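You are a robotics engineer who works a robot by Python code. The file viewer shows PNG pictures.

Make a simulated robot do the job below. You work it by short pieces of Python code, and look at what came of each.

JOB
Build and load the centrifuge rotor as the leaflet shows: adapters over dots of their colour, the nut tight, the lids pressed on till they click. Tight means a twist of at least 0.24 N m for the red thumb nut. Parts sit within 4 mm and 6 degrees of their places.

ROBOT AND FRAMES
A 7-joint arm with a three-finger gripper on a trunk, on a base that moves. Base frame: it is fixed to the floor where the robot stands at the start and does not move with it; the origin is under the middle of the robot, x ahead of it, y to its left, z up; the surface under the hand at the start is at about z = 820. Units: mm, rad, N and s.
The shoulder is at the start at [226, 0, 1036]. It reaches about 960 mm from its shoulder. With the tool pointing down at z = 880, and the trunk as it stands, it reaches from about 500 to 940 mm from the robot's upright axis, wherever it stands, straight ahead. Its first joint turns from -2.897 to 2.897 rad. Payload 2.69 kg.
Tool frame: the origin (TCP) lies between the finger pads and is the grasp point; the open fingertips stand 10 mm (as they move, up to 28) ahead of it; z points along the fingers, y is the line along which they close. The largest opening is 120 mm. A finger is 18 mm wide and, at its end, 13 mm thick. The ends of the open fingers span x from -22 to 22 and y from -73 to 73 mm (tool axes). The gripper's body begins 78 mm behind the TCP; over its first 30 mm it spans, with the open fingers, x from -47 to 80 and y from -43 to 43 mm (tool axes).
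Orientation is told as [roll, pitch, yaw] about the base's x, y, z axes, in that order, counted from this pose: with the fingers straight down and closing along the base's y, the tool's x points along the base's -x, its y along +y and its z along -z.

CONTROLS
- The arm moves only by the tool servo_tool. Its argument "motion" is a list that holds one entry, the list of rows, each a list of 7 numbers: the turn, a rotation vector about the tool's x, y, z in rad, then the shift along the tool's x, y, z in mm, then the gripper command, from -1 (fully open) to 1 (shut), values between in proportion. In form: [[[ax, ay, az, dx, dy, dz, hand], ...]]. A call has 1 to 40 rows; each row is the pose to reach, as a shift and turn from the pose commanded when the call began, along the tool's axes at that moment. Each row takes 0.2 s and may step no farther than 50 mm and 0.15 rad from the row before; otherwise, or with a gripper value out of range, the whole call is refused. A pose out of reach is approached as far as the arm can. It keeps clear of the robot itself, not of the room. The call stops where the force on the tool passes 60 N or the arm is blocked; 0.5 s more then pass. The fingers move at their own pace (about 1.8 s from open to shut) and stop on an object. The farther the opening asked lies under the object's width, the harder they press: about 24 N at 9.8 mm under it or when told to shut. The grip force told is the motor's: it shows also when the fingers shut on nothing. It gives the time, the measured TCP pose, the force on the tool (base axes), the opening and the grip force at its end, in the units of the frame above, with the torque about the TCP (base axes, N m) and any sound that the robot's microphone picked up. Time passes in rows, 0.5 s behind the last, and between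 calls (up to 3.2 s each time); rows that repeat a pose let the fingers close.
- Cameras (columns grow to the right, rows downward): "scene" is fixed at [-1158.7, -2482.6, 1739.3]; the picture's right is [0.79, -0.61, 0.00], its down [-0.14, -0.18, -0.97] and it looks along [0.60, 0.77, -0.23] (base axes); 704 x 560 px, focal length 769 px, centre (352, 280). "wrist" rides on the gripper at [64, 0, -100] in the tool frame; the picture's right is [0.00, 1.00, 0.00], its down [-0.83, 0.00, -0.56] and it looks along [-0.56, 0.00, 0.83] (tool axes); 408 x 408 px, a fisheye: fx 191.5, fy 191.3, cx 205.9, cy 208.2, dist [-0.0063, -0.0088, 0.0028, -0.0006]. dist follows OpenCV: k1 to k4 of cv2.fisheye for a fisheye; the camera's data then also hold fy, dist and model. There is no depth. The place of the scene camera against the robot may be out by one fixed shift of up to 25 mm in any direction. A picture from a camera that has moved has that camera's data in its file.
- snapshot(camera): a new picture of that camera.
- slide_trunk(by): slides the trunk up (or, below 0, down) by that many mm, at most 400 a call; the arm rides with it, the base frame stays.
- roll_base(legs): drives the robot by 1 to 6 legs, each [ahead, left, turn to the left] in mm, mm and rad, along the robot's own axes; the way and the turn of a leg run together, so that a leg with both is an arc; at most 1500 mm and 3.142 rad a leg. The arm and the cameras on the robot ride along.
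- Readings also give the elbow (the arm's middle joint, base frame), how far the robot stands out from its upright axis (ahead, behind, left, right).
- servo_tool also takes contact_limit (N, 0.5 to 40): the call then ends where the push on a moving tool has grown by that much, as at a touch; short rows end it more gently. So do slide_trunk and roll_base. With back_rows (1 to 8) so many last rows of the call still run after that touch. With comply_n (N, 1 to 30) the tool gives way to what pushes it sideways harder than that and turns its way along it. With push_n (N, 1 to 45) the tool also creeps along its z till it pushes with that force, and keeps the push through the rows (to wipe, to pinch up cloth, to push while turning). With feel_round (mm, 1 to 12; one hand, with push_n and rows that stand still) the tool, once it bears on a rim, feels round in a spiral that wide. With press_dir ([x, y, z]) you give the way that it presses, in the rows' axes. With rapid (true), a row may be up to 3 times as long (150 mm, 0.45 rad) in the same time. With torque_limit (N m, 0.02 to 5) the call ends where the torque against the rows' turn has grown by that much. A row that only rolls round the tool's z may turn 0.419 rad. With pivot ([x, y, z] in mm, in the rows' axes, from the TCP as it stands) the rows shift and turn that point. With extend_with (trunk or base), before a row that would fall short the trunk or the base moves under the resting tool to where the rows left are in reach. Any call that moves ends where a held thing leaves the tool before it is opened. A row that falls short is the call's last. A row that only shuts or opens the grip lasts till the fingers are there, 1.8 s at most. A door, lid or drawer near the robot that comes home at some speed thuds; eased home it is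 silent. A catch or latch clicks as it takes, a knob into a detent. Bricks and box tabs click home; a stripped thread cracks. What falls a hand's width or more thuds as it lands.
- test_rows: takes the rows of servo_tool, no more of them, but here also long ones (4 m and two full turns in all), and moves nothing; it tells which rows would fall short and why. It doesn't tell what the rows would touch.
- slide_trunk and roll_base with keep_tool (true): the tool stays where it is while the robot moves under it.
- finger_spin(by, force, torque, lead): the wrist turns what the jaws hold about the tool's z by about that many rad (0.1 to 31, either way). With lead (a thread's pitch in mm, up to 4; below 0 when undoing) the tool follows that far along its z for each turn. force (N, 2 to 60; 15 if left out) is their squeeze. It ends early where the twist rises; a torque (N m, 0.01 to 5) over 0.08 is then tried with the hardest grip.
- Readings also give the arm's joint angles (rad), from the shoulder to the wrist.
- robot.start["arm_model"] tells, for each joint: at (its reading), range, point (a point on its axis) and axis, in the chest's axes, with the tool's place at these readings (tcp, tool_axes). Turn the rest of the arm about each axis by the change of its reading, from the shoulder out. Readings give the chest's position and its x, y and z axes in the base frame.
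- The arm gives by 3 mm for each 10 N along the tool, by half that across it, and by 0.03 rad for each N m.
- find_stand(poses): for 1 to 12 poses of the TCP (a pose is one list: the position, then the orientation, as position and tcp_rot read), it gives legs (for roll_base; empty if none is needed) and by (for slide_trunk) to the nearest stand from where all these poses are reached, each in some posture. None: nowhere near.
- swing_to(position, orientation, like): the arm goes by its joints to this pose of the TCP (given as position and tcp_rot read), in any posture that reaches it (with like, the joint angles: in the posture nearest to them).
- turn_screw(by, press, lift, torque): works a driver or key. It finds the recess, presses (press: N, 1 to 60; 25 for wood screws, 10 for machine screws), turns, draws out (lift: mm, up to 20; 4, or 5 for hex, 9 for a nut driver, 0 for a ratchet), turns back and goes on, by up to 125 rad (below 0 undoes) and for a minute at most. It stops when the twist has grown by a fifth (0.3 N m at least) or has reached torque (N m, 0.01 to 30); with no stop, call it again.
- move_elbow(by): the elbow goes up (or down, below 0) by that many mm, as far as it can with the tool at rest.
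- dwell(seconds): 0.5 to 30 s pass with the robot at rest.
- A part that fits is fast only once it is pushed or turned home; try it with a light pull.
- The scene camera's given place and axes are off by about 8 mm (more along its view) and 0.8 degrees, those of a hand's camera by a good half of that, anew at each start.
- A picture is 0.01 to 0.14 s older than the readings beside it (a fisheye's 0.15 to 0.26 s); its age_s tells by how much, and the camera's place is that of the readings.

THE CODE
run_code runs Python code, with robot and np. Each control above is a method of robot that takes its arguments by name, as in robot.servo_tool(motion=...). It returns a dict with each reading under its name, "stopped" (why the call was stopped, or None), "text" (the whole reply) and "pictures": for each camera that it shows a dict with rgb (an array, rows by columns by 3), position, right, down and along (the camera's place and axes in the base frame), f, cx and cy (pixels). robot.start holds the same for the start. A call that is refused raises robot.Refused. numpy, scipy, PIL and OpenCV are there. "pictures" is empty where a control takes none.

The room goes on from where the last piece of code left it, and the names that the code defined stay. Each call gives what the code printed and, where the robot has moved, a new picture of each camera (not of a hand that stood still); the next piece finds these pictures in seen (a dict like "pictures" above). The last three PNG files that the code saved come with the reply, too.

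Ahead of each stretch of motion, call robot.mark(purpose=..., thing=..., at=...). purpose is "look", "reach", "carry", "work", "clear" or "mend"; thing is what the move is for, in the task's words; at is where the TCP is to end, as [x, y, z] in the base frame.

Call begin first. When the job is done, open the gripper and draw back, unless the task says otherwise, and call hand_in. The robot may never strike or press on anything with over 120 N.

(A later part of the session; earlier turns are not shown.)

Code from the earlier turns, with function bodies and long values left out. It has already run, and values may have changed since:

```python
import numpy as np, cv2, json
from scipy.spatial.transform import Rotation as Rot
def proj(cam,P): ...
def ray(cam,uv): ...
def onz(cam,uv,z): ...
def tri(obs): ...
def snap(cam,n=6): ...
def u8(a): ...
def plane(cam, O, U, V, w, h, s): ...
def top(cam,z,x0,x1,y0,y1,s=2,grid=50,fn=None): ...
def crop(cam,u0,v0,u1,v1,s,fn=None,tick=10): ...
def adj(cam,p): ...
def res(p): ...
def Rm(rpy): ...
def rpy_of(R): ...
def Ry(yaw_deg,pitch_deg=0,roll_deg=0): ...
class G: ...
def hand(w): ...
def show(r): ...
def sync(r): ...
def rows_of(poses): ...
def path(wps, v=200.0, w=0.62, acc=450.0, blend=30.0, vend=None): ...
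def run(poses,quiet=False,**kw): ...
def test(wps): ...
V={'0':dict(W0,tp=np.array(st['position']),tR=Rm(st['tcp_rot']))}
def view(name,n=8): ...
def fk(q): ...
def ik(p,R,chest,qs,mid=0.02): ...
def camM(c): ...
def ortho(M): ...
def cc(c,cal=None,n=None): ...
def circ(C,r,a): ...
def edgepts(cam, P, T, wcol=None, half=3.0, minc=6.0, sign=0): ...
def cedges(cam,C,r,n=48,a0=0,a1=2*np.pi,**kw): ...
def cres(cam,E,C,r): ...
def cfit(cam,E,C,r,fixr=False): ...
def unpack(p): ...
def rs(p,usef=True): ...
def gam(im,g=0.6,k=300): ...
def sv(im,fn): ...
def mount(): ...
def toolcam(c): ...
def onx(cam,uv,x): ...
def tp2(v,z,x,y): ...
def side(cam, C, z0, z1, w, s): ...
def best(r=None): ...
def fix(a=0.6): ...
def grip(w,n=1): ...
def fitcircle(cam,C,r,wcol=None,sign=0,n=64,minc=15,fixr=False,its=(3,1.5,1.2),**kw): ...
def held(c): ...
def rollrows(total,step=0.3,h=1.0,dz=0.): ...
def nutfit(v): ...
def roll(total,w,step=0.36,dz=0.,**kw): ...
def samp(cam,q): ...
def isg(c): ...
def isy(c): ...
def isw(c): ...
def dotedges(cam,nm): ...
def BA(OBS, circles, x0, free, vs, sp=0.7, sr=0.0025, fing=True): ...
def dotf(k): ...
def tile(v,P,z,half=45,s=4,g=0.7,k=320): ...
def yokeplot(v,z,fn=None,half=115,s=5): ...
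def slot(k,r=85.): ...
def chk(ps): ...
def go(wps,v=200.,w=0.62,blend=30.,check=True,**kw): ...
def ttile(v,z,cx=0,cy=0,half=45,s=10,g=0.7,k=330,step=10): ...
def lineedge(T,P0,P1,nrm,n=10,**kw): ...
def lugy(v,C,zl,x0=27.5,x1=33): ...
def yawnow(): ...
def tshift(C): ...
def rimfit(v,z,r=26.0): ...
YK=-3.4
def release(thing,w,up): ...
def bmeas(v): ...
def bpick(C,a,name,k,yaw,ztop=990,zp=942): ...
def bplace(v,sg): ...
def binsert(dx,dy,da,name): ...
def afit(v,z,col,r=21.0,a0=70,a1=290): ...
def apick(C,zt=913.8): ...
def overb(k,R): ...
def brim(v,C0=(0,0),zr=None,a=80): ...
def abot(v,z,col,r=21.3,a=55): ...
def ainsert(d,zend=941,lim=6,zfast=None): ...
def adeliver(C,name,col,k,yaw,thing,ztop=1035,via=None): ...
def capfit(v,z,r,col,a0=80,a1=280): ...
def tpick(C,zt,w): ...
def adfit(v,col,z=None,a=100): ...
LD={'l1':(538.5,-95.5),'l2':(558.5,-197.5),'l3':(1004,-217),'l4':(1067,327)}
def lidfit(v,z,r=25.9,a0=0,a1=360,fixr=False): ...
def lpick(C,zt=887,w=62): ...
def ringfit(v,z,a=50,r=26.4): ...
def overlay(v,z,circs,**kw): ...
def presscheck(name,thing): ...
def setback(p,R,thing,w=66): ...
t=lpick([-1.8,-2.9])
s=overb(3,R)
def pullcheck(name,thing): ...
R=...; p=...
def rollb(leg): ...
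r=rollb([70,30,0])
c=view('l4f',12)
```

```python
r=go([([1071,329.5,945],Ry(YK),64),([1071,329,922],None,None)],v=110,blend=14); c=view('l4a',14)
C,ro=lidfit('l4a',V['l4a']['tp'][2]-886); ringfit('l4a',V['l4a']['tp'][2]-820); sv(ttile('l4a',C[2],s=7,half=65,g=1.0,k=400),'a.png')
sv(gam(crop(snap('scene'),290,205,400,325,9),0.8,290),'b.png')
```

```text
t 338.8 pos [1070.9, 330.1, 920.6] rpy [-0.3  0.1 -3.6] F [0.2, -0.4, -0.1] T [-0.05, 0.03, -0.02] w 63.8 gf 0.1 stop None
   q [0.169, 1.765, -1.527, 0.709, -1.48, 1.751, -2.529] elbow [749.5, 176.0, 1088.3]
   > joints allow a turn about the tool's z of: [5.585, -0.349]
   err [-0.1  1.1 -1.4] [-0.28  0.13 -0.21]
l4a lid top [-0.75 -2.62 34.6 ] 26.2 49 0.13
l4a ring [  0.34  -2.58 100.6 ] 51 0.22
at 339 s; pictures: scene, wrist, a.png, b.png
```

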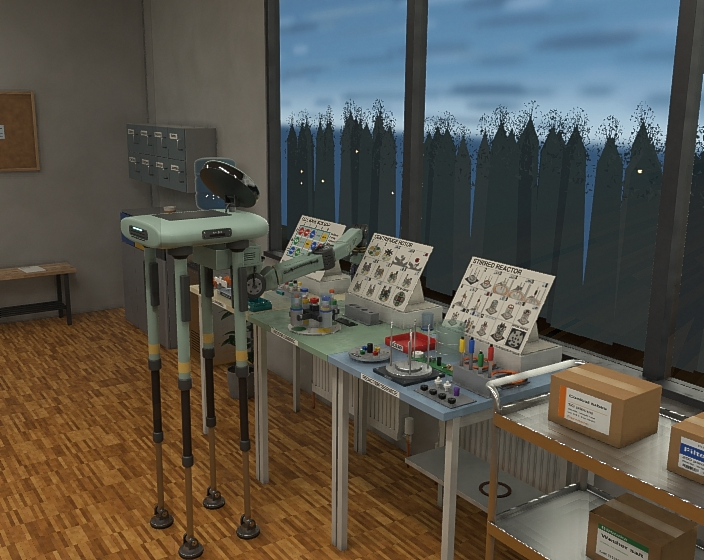

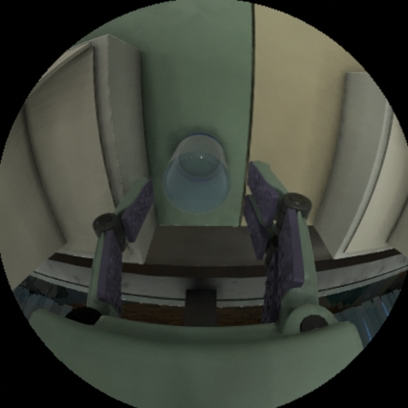

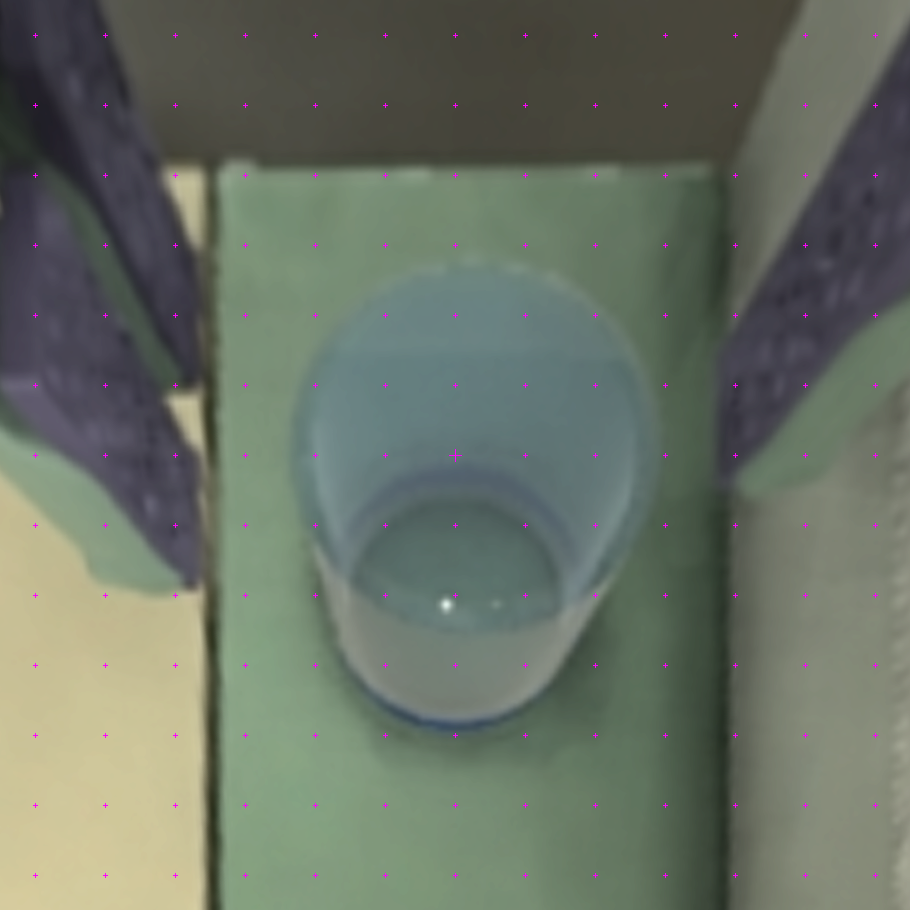

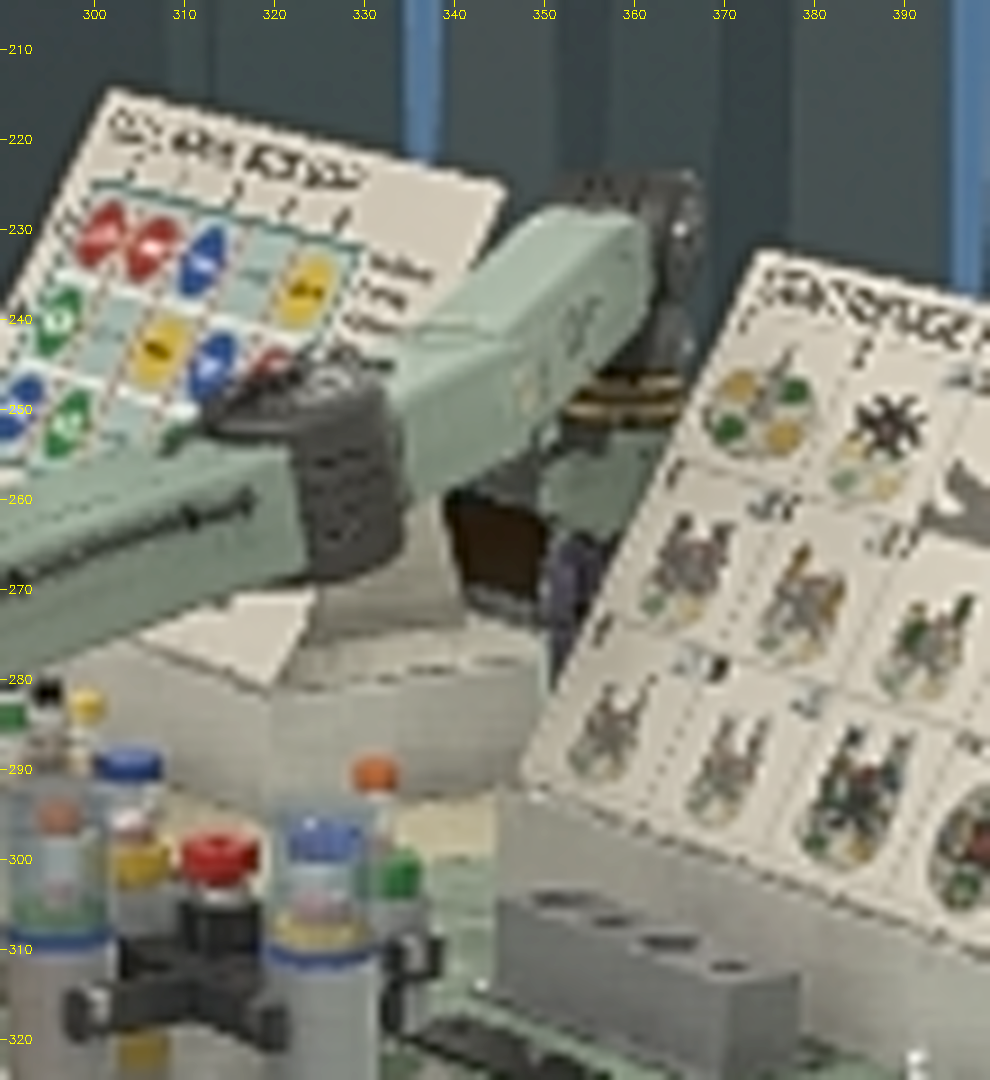

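```python
t=lpick([-0.5,-2.6],zt=G.p[2]-34.6+1.0,w=61); c=view('l4g',8)
R=Ry(YK); s=overb(1,R); robot.mark(purpose='carry',thing='lid 3',at=[*s,981])
go([([t[0],t[1]+1,912],None,None),([925,336,965],None,None),([720,215,1056],None,None),([s[0],s[1],1058],R,None),([s[0],s[1],1006],None,None)],v=170,blend=16); c=view('l4p',14)
ringfit('l4g',67.3); ringfit('l4p',67.3); brim('l4p',a=60)
sv(ttile('l4p',V['l4p']['tp'][2]-914,cx=5,half=45,s=11,g=0.8,k=360),'a.png')
```

```text
t 341.0 pos [1070.7, 327.0, 886.9] rpy [ 0.1 -0.2 -3.6] F [-0.9, -0.4, -0.7] T [0.0, -0.04, 0.01] w 50.8 gf 22.9 stop None
   q [0.215, 1.719, -1.536, 0.791, -1.491, 1.696, -2.496] elbow [752.3, 159.0, 1071.6]
   > mean force: [-0.12, -0.16, -0.18]
   > joints allow a turn about the tool's z of: [5.411, -0.349]
   err [-0.2  0.6 -1.5] [ 0.1  -0.18 -0.1 ]
t 345.5 pos [640.4, 160.5, 1005.9] rpy [-0.1 -0.1 -3.5] F [0.5, 0.4, 0.3] T [-0.02, 0.05, -0.01] w 50.8 gf 23.3 stop None
   q [1.468, 1.854, -0.876, 2.379, -0.86, 1.798, -1.984] elbow [457.9, -138.5, 1138.3]
   > joints allow a turn about the tool's z of: [0.349, -1.047]
   err [ 0.8  0.8 -0.1] [-0.06 -0.05 -0.1 ]
l4g ring [4.00e-02 3.70e-01 6.73e+01] 63 0.16
l4p ring [-0.11  0.09 67.3 ] 42 0.17
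l4p rim outer [ 1.09 -0.77 91.9 ] 53 0.1 inner [ 1.78 -0.61 91.9 ] 64 0.17
at 345 s; pictures: scene, wrist, a.png
```

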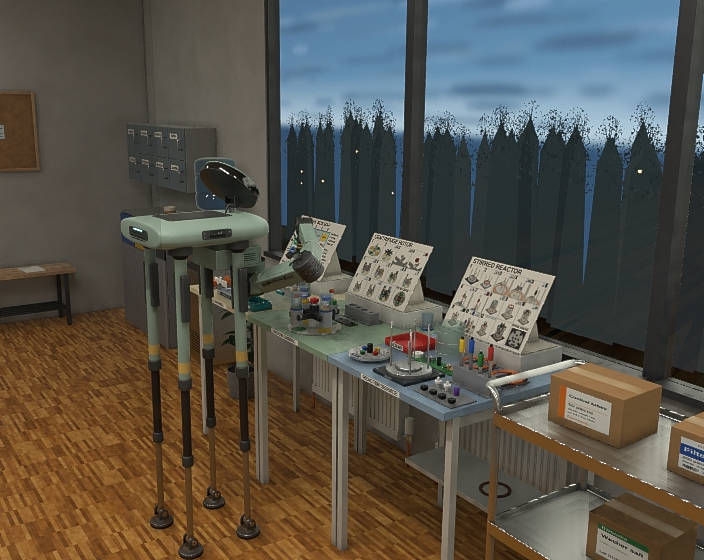

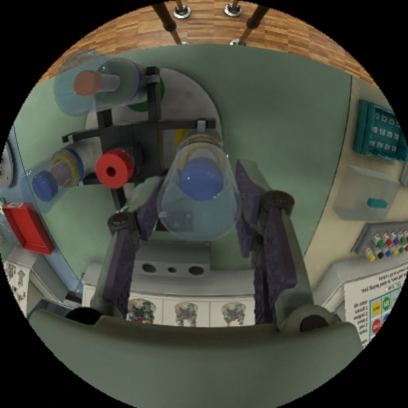

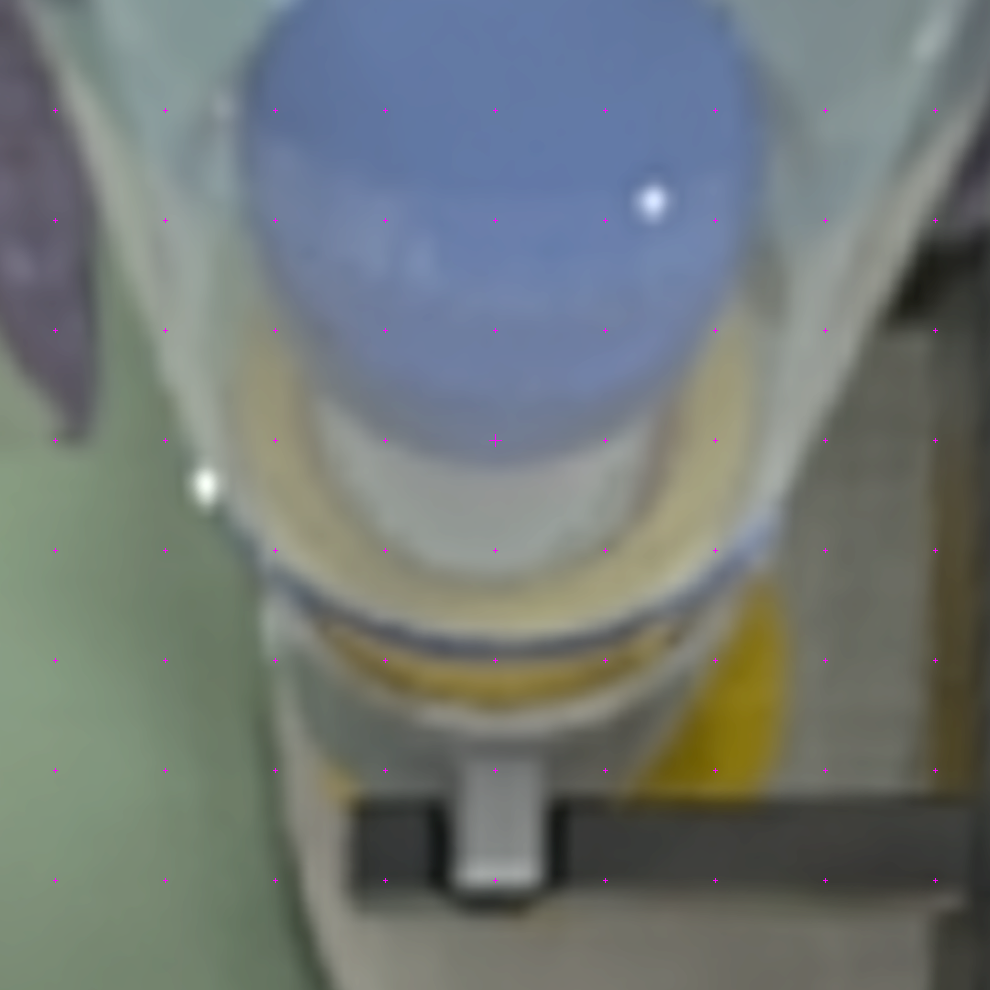

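```python
r=ainsert([2.0,-1.0],zend=973,lim=10); c=view('l4t',8)
if 'snap' in r['text']: p,R,r2=pullcheck('l4','lid 3')
```

```text
t 347.5 pos [638.0, 159.3, 980.1] rpy [ 0.1 -0.1 -3.5] F [1.2, 0.0, 1.3] T [0.05, -0.04, -0.02] w 50.8 gf 23.7 stop stopped in row 7: the force on the tool changed by as much as was asked; the commanded pose now lies on the row's line, as far along as the tool got
   q [1.478, 1.81, -0.922, 2.436, -0.913, 1.773, -1.972] elbow [455.7, -138.9, 1122.9]
   > joints allow a turn about the tool's z of: [0.524, -1.222]
   > heard: snap
   > stopped in row 7: the force on the tool changed by as much as was asked; the commanded pose now lies on the row's line, as far along as the tool got
   err [0. 0. 0.] [0. 0. 0.]
t 348.3 pos [636.8, 160.4, 983.8] rpy [ 0.1  0.  -3.4] F [-0.8, 1.2, -2.7] T [0.09, 0.01, 0.0] w 50.8 gf 22.9 stop None
   q [1.478, 1.81, -0.915, 2.433, -0.904, 1.777, -1.972] elbow [455.7, -138.9, 1122.9]
   > mean force: [0.3, 1.27, -3.42]
   > joints allow a turn about the tool's z of: [0.524, -1.222]
   err [-1.2  1.1  0.2] [0.01 0.11 0.11]
at 348 s; pictures: scene, wrist, a.png
```

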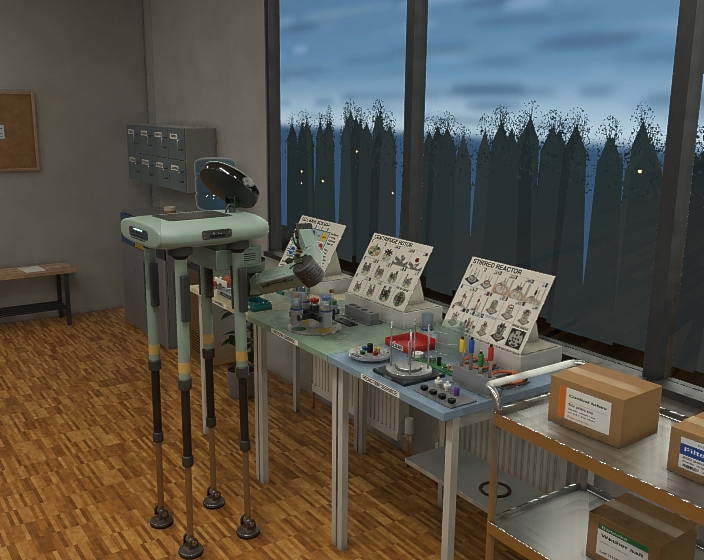

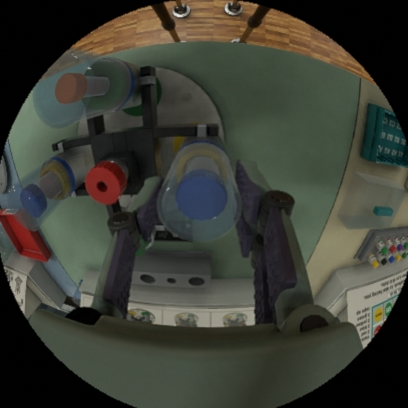

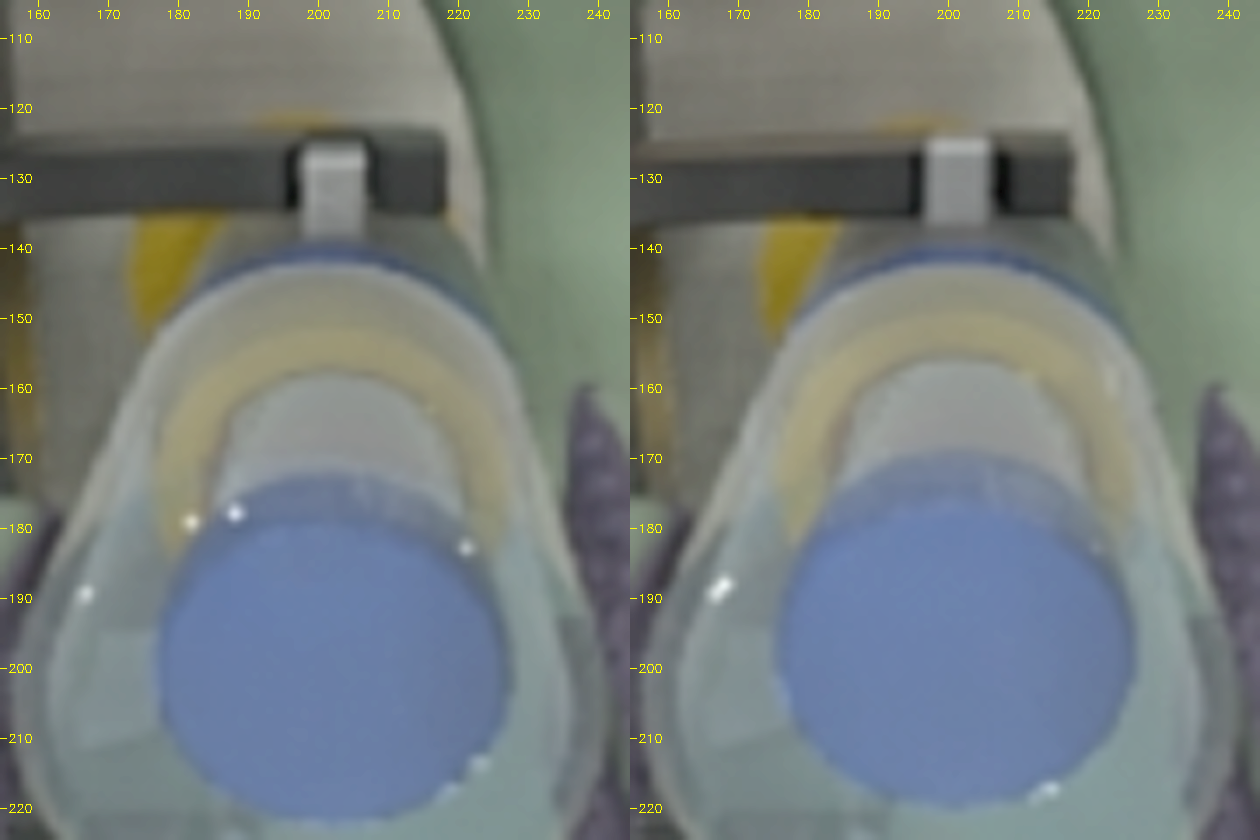

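```python
setback(p+[0,0,-0.5],R,'lid 3')
r=go([([G.p[0],G.p[1],1030],None,None),([G.p[0]+60,G.p[1]-15,1042],None,62)],v=150,blend=14); c=view('r1',8)
robot.mark(purpose='reach',thing='lid 4',at=[*LD['l3'],890])
r=rollb([-25,-215,0]); c=view('r2',8)
test([(np.array([900,-217,985]),Ry(YK)),(np.array([1004,-218,930]),Ry(YK)),(np.array([1004,-217,889]),Ry(YK))])
```

```text
F [1.6, 1.9, 3.6]
t 351.7 pos [697.0, 143.4, 1039.9] rpy [ 0.1  0.1 -3.4] F [-0.2, -0.9, -0.2] T [-0.01, 0.01, 0.04] w 61.9 gf 0.1 stop None
   q [1.377, 1.883, -0.93, 2.164, -0.923, 1.876, -2.089] elbow [491.9, -121.4, 1147.3]
   > joints allow a turn about the tool's z of: [0.349, -0.873]
   err [-1.  -1.7 -2.1] [0.04 0.18 0.01]
t 353.8 pos [671.8, -73.0, 1041.1] rpy [ 0.1  0.  -3.5] F [-0.1, -0.2, 0.0] T [0.03, 0.01, -0.02] w 61.9 gf 0.2 stop None
   q [1.379, 1.881, -0.929, 2.164, -0.925, 1.874, -2.089] elbow [463.3, -342.3, 1147.5]
[271.2, -14.1, 1016.7] [151.3, -13.9, -0.004] err [ 0.1 -1.8  0.4]
every row is in reach
at 354 s; pictures: scene, wrist
```

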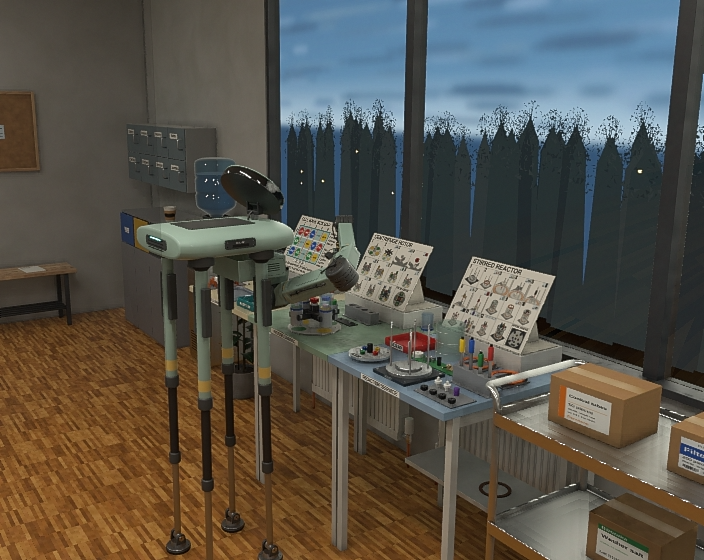

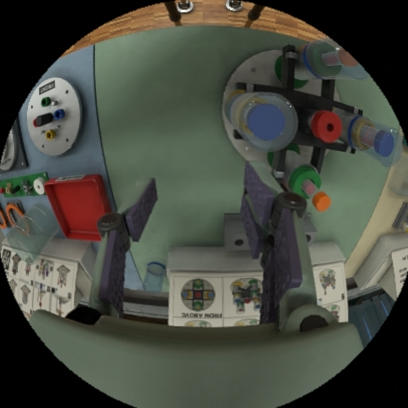

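```python
r=go([([800,-205,1000],None,None),([900,-214,965],Ry(YK),60)],v=190,blend=25); c=view('l3f',12)
sv(np.hstack([gam(top(cc(c),z,900,1090,-290,-130,4.5,10),0.8,340) for z in (886,820)]),'a.png')
```

```text
t 356.6 pos [900.1, -213.9, 965.8] rpy [ 0.2  0.2 -3.6] F [-0.8, 0.1, -0.6] T [0.0, 0.0, 0.0] w 59.7 gf 0.1 stop None
   q [1.094, 1.836, -1.398, 1.41, -1.328, 1.78, -2.719] elbow [560.4, -306.1, 1118.1]
   > joints allow a turn about the tool's z of: [5.76, -0.175]
   err [0.1 0.1 0.8] [ 0.18  0.16 -0.15]
at 357 s; pictures: scene, wrist, a.png
```

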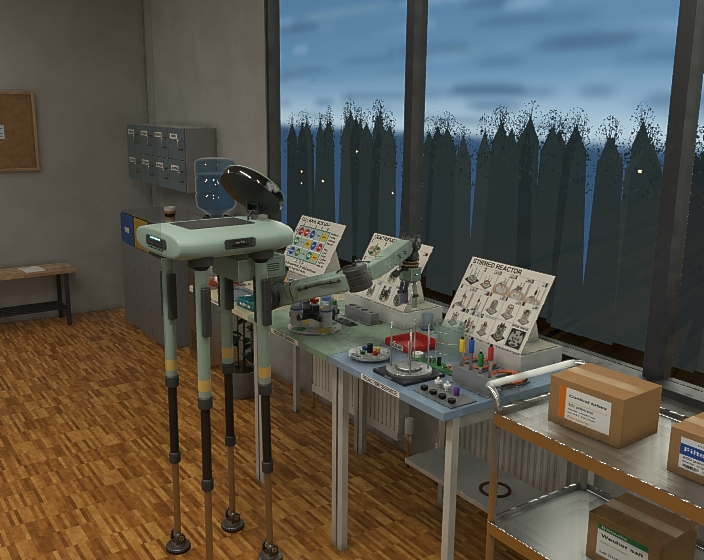

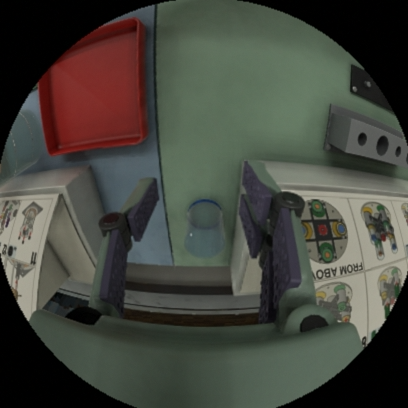

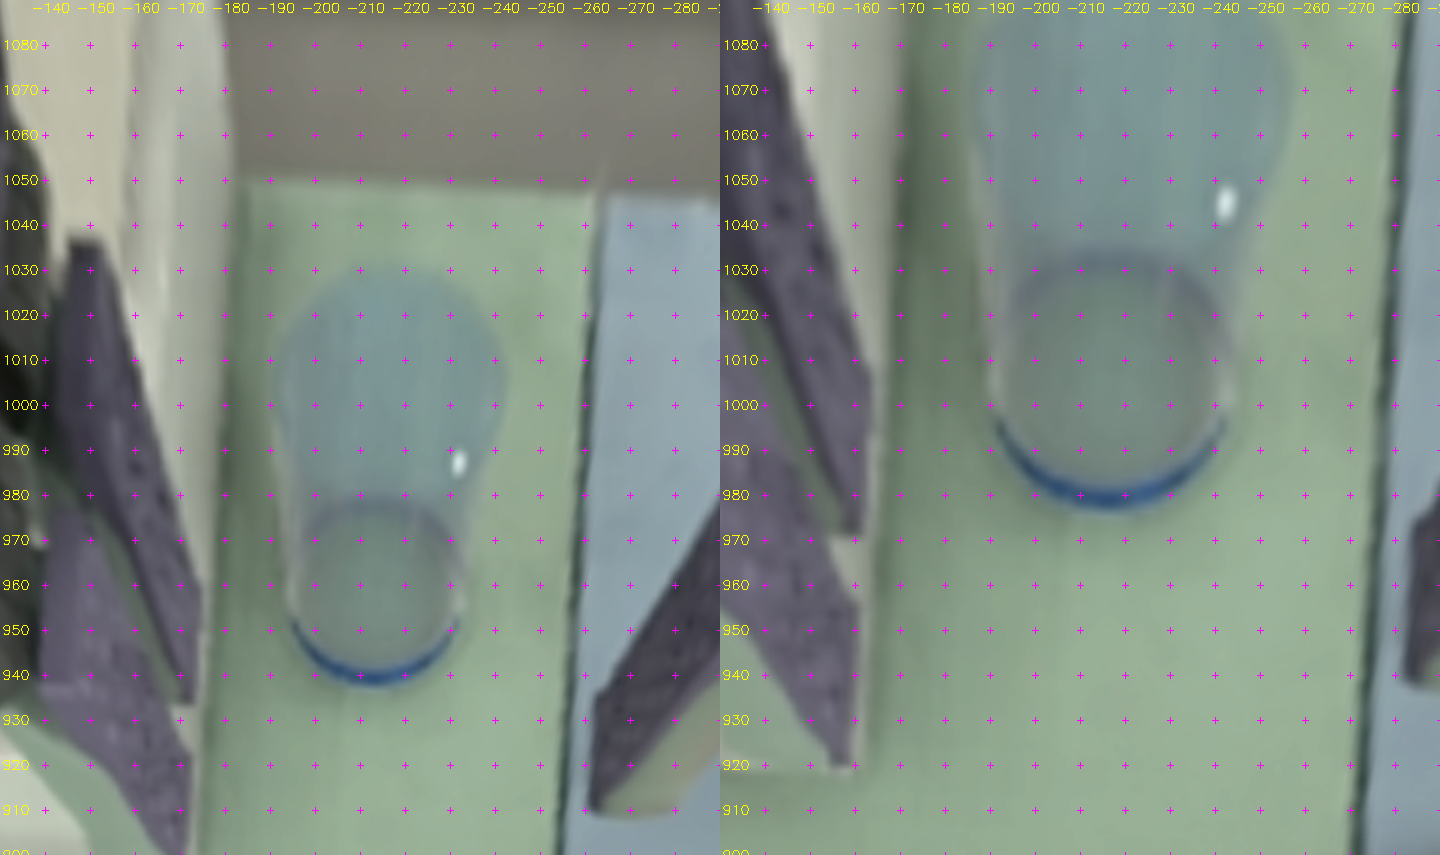

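```python
fix(0.4)
r=go([([1004.5,-218.5,940],Ry(YK),59),([1004.5,-217.5,924],None,None)],v=100,blend=12); c=view('l3a',14)
C,ro=lidfit('l3a',V['l3a']['tp'][2]-886); ringfit('l3a',V['l3a']['tp'][2]-820); sv(ttile('l3a',V['l3a']['tp'][2]-893,s=7,half=70,cx=20,cy=10,g=1.0,k=400),'a.png')
```

```text
t 358.4 pos [1004.2, -218.4, 923.5] rpy [-0.2  0.1 -3.1] F [0.1, -0.2, -0.2] T [0.01, 0.01, 0.01] w 59.7 gf 0.0 stop None
   q [0.763, 1.778, -1.52, 0.885, -1.442, 1.744, -2.951] elbow [648.5, -231.5, 1095.5]
   > joints allow a turn about the tool's z of: [5.934, 0.0]
   err [-0.3 -0.9 -0.5] [-0.17  0.12  0.31]
l3a lid top [ 2.48  1.87 37.5 ] 25.33 57 0.12
l3a ring [  1.83   1.43 103.5 ] 59 0.26
at 358 s; pictures: scene, wrist, a.png
```

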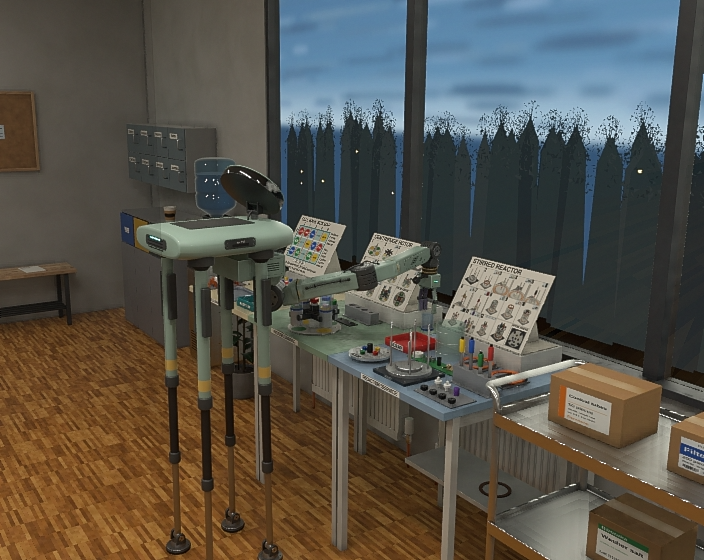

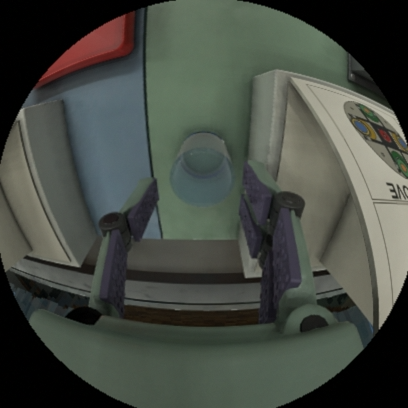

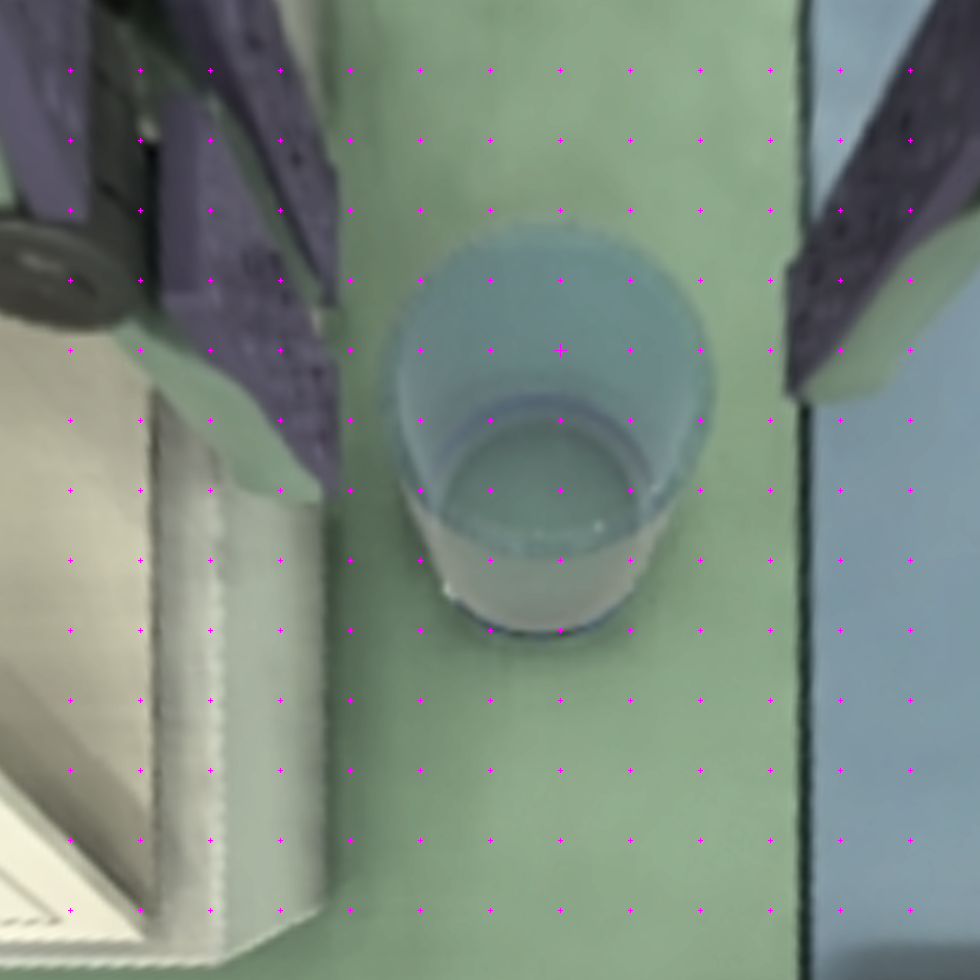

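```python
t=tshift([1.1,1.1]); zt=G.p[2]-40.0+3.0
r=go([([t[0],t[1],G.p[2]-5],Rot.from_rotvec([0,0,np.radians(-0.4)]).as_matrix()@G.R,58),([t[0],t[1],zt],None,None)],v=25,blend=3,contact_limit=4)
if not r['stopped']:
    grip(0); c=view('l3g',10); ringfit('l3g',69.3); lidfit('l3g',3,a0=110,a1=250)
    sv(gam(crop(c,120,100,300,270,6),0.8,340),'a.png')
```

```text
t 360.5 pos [1003.6, -216.6, 886.0] rpy [-0.2  0.1 -3.6] F [-0.3, 0.3, 0.1] T [-0.01, 0.02, -0.02] w 57.8 gf 0.1 stop None
   q [0.794, 1.73, -1.539, 0.962, -1.461, 1.688, -2.906] elbow [644.0, -241.8, 1077.4]
   > joints allow a turn about the tool's z of: [5.934, 0.0]
   err [ 0.1 -0.3 -1. ] [-0.23  0.07  0.25]
t 361.6 pos [1003.7, -216.7, 885.9] rpy [-0.3  0.1 -3.6] F [0.9, 0.1, 1.2] T [-0.01, 0.02, 0.02] w 50.1 gf 23.8 stop None
   q [0.794, 1.73, -1.539, 0.962, -1.461, 1.688, -2.906] elbow [644.0, -241.8, 1077.4]
   > mean force: [0.27, 0.09, 0.4]
   > joints allow a turn about the tool's z of: [5.934, 0.0]
   err [ 0.2 -0.4 -1.1] [-0.28  0.08  0.25]
l3g ring [ 2.15  4.29 69.3 ] 16 0.46
l3g lid top [-4.7  -1.94  3.  ] 27.94 23 0.11
at 362 s; pictures: scene, wrist, a.png
```

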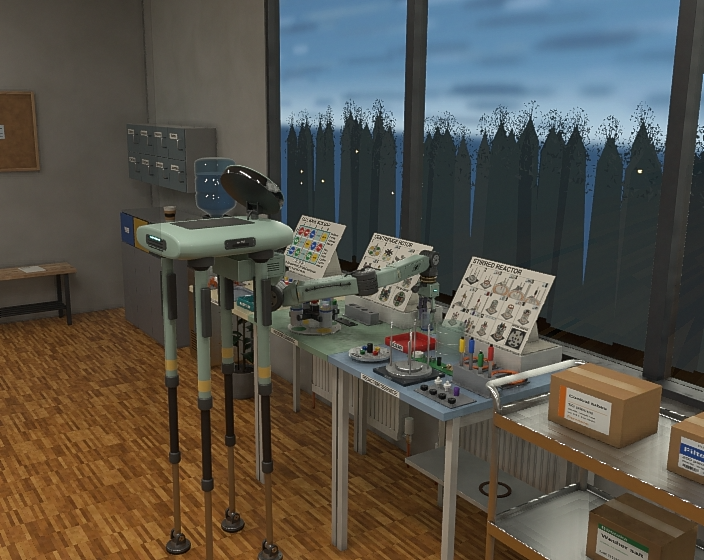

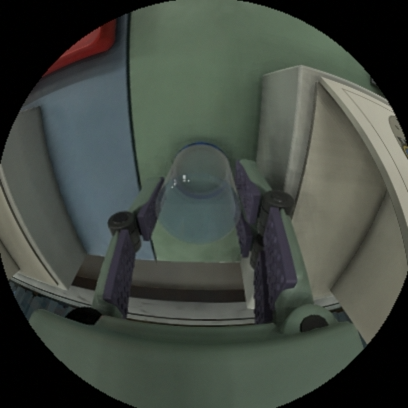

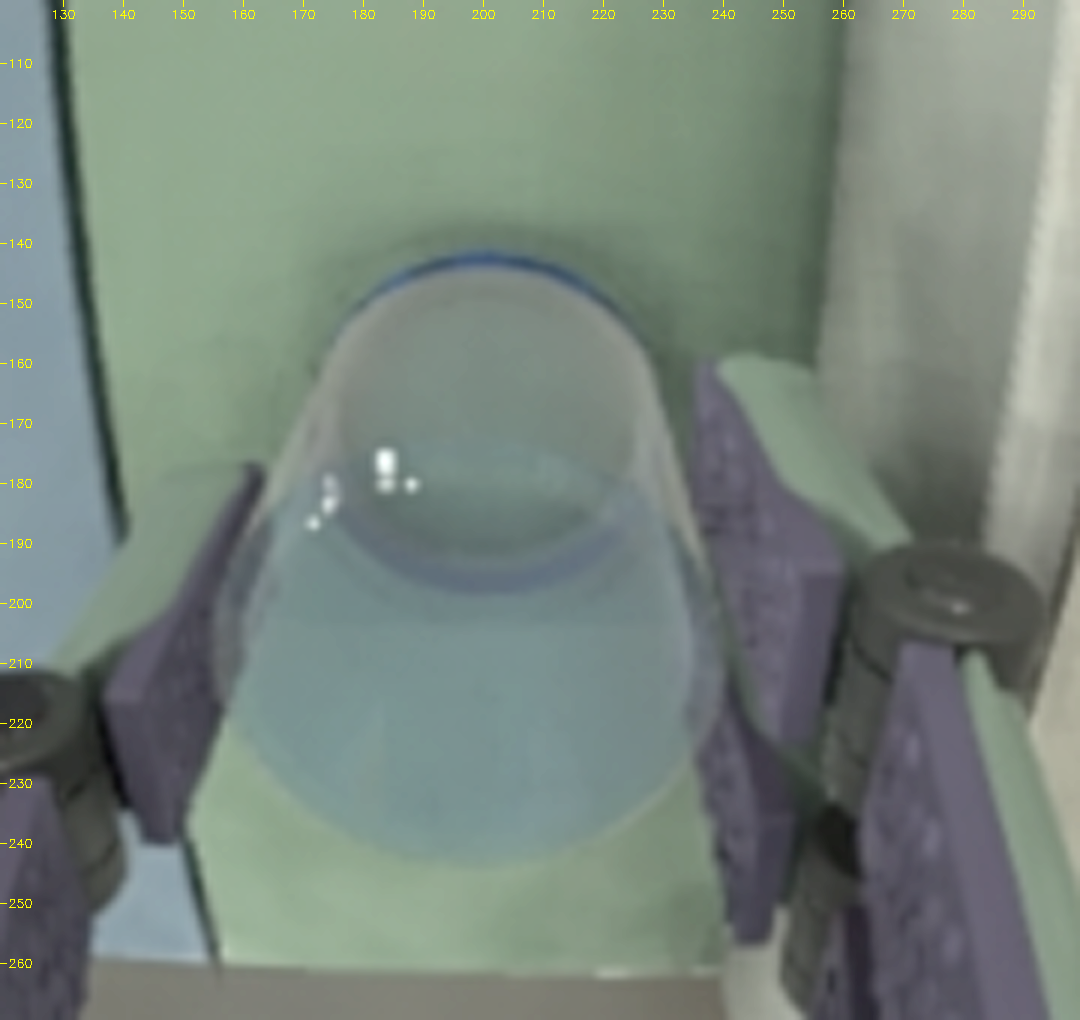

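```python
sv(np.hstack([gam(crop(V[k],145,95,265,235,5,tick=10),0.7,330) for k in ['l2g','l4g','l3g']]),'a.png')
for k in ['l1g','l2g','l4g','l3g','l1p','l2p','l4p','l1t','l2t','l4t']:
    print(k,V[k]['tp'].round(1),V[k]['cp'].round(1),V[k]['w'])
```

```text
l1g [539.1 -95.3 887.9] [539.  -94.3 887. ] 51.2
l2g [ 557.8 -198.4  888.4] [ 555.9 -198.3  887. ] 51.1
l4g [1070.7  327.   886.9] [1070.9  326.4  888.4] 50.8
l3g [1003.7 -216.7  885.9] [1003.5 -216.3  887. ] 50.1
l1p [ 547.7   83.6 1004.7] [ 548.2   82.3 1004. ] 51.2
l2p [ 630.8   -9.6 1005.1] [ 629.3   -9.3 1006. ] 51.1
l4p [ 640.4  160.5 1005.9] [ 639.6  159.7 1006. ] 50.8
l1t [548.5  81.2 980.5] [548.5  81.2 980.5] 50.9
l2t [629.1  -9.2 981. ] [629.1  -9.2 981. ] 51.1
l4t [638.  159.3 980.1] [638.  159.3 980.1] 50.8
at 362 s; pictures: a.png
```

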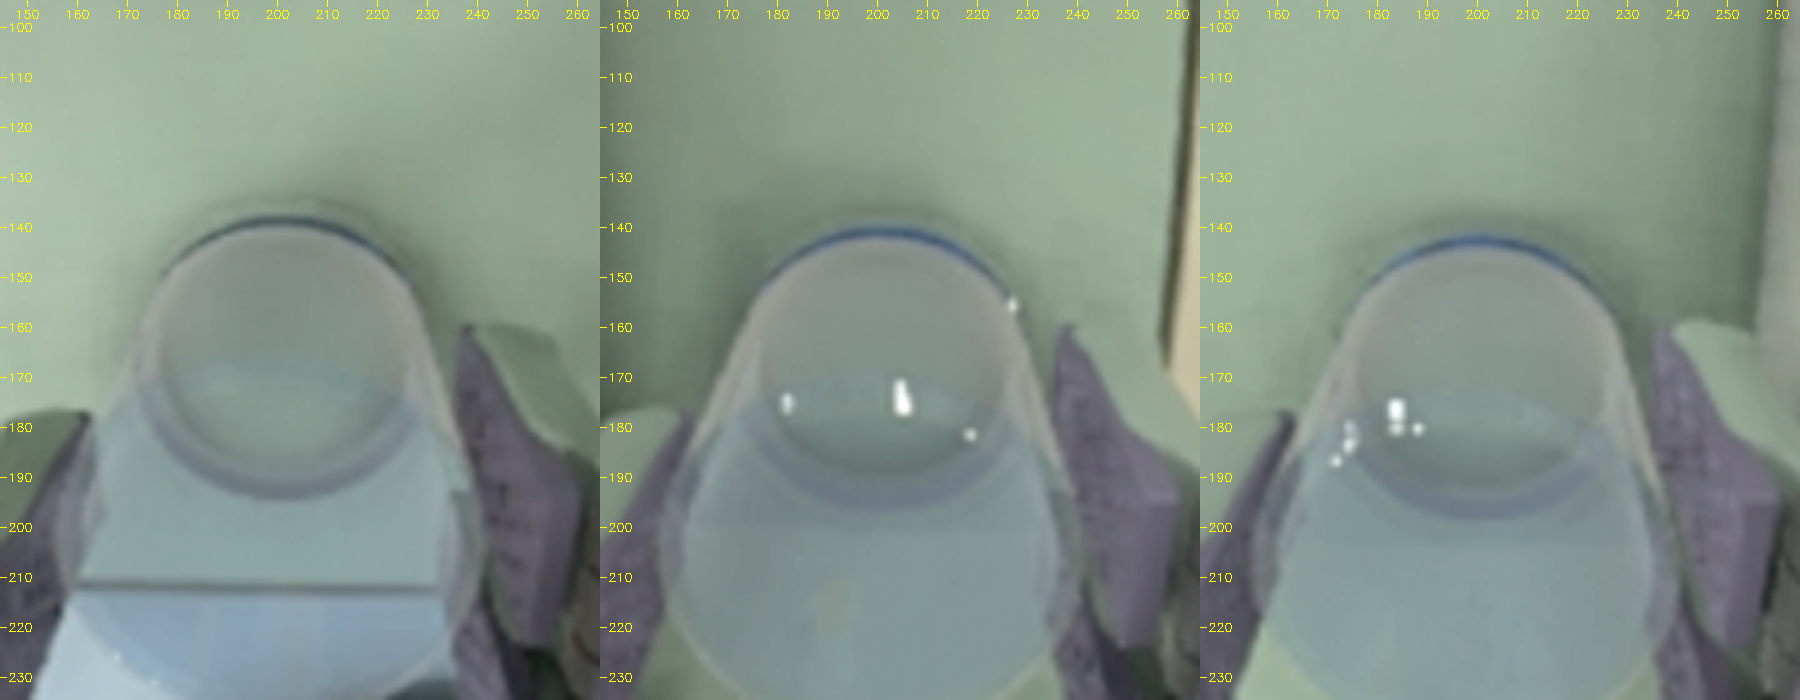

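```python
R=Ry(YK); xy=overb(0,R)+np.array([-1.5,0])
print(xy)
robot.mark(purpose='carry',thing='lid 4',at=[xy[0],xy[1],1004])
r=go([([1003,-219,915],None,None),([900,-223,975],None,None),([780,-70,1058],R,None),([xy[0],xy[1],1058],R,None),([xy[0],xy[1],1046],R,None)],v=200,blend=22)
c=view('l3o',8)
sv(gam(crop(c,130,70,290,250,5,tick=10),0.7,330),'a.png')
```

```text
[716.26738149  70.05096809]
t 365.2 pos [715.8, 71.0, 1045.4] rpy [-0.2  0.1 -3.6] F [0.7, -0.1, -0.3] T [0.0, 0.01, 0.0] w 50.1 gf 23.5 stop None
   q [0.942, 2.021, -1.072, 2.023, -0.939, 1.772, -1.82] elbow [581.4, -252.2, 1189.1]
   > joints allow a turn about the tool's z of: [4.887, -1.222]
   err [-0.5  0.9 -0.6] [-0.23  0.07 -0.15]
at 365 s; pictures: scene, wrist, a.png
```

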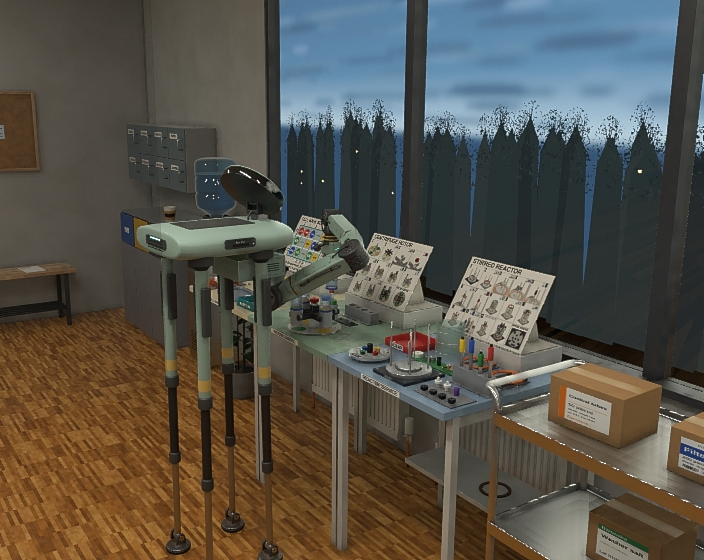

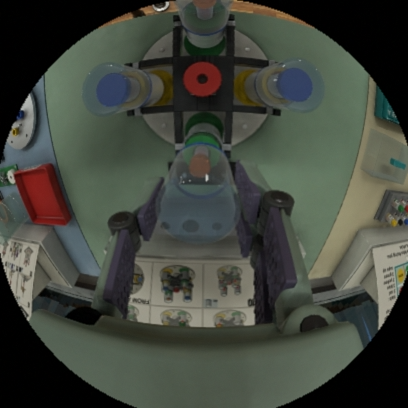

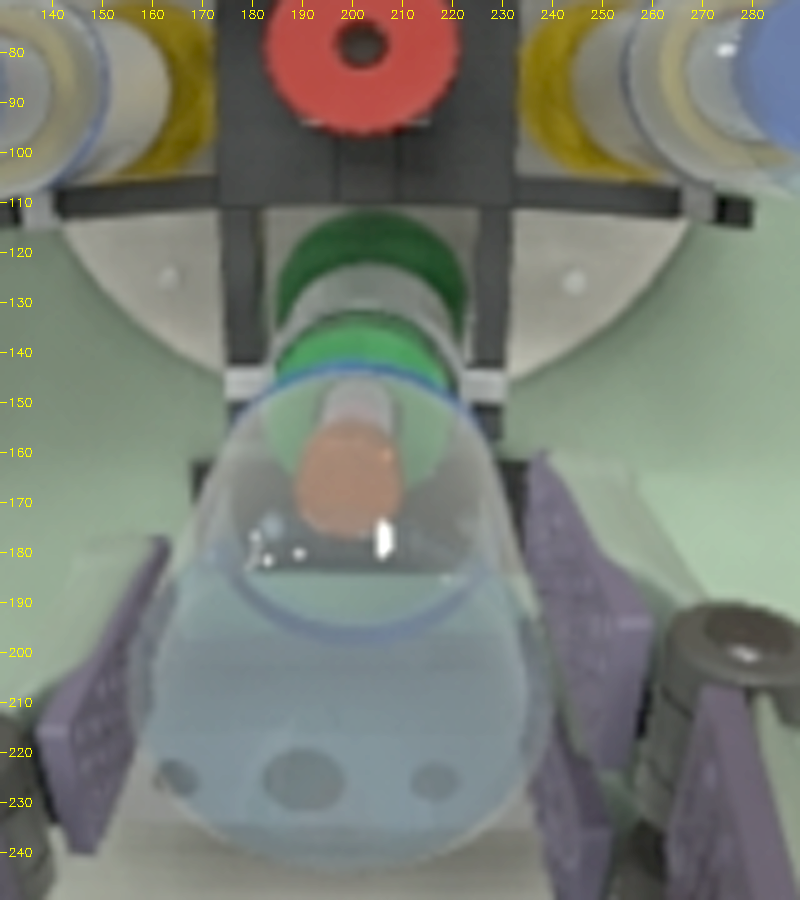

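```python
r=go([([xy[0],xy[1],1004],None,None)],v=70,contact_limit=None)
c=view('l3p',10)
sv(np.hstack([gam(crop(V[k],155,105,245,225,7,tick=10),0.7,330) for k in ['l4p','l3p']]),'a.png')
for k in ['l1p','l2p','l4p','l3p']:
    try: brim(k,a=60)
    except Exception as e: print(k,e)
for k,z in [('l1p',68),('l2p',68.5),('l4p',67),('l3p',66)]:
    try: ringfit(k,z)
    except Exception as e: print(k,e)
```

```text
t 366.5 pos [714.9, 70.4, 1003.1] rpy [-0.2  0.1 -3.6] F [0.2, 0.0, -0.8] T [0.02, 0.02, -0.03] w 50.1 gf 22.5 stop None
   q [0.949, 1.969, -1.134, 2.107, -1.005, 1.71, -1.796] elbow [586.9, -257.1, 1171.0]
   > joints allow a turn about the tool's z of: [4.887, -1.222]
   err [-1.4  0.3 -0.9] [-0.23  0.07 -0.15]
l1p rim outer [ 0.28  1.43 90.7 ] 30 0.27 inner [ 0.95  1.41 90.7 ] 37 0.26
l2p rim outer [1.13e+00 2.00e-02 9.11e+01] 36 0.09 inner [ 1.83  0.87 91.1 ] 36 0.2
l4p rim outer [ 1.09 -0.77 91.9 ] 53 0.1 inner [ 1.78 -0.61 91.9 ] 64 0.17
l3p rim outer [-1.86  0.49 89.1 ] 26 0.17 inner [-1.5   0.51 89.1 ] 58 0.18
l1p ring [ 2.02  1.55 68.  ] 44 0.26
l2p ring [ 2.92  1.97 68.5 ] 62 0.21
l4p ring [-4.0e-02  1.3e-01  6.7e+01] 41 0.18
l3p ring [-0.17  1.05 66.  ] 42 0.3
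at 366 s; pictures: scene, wrist, a.png
```

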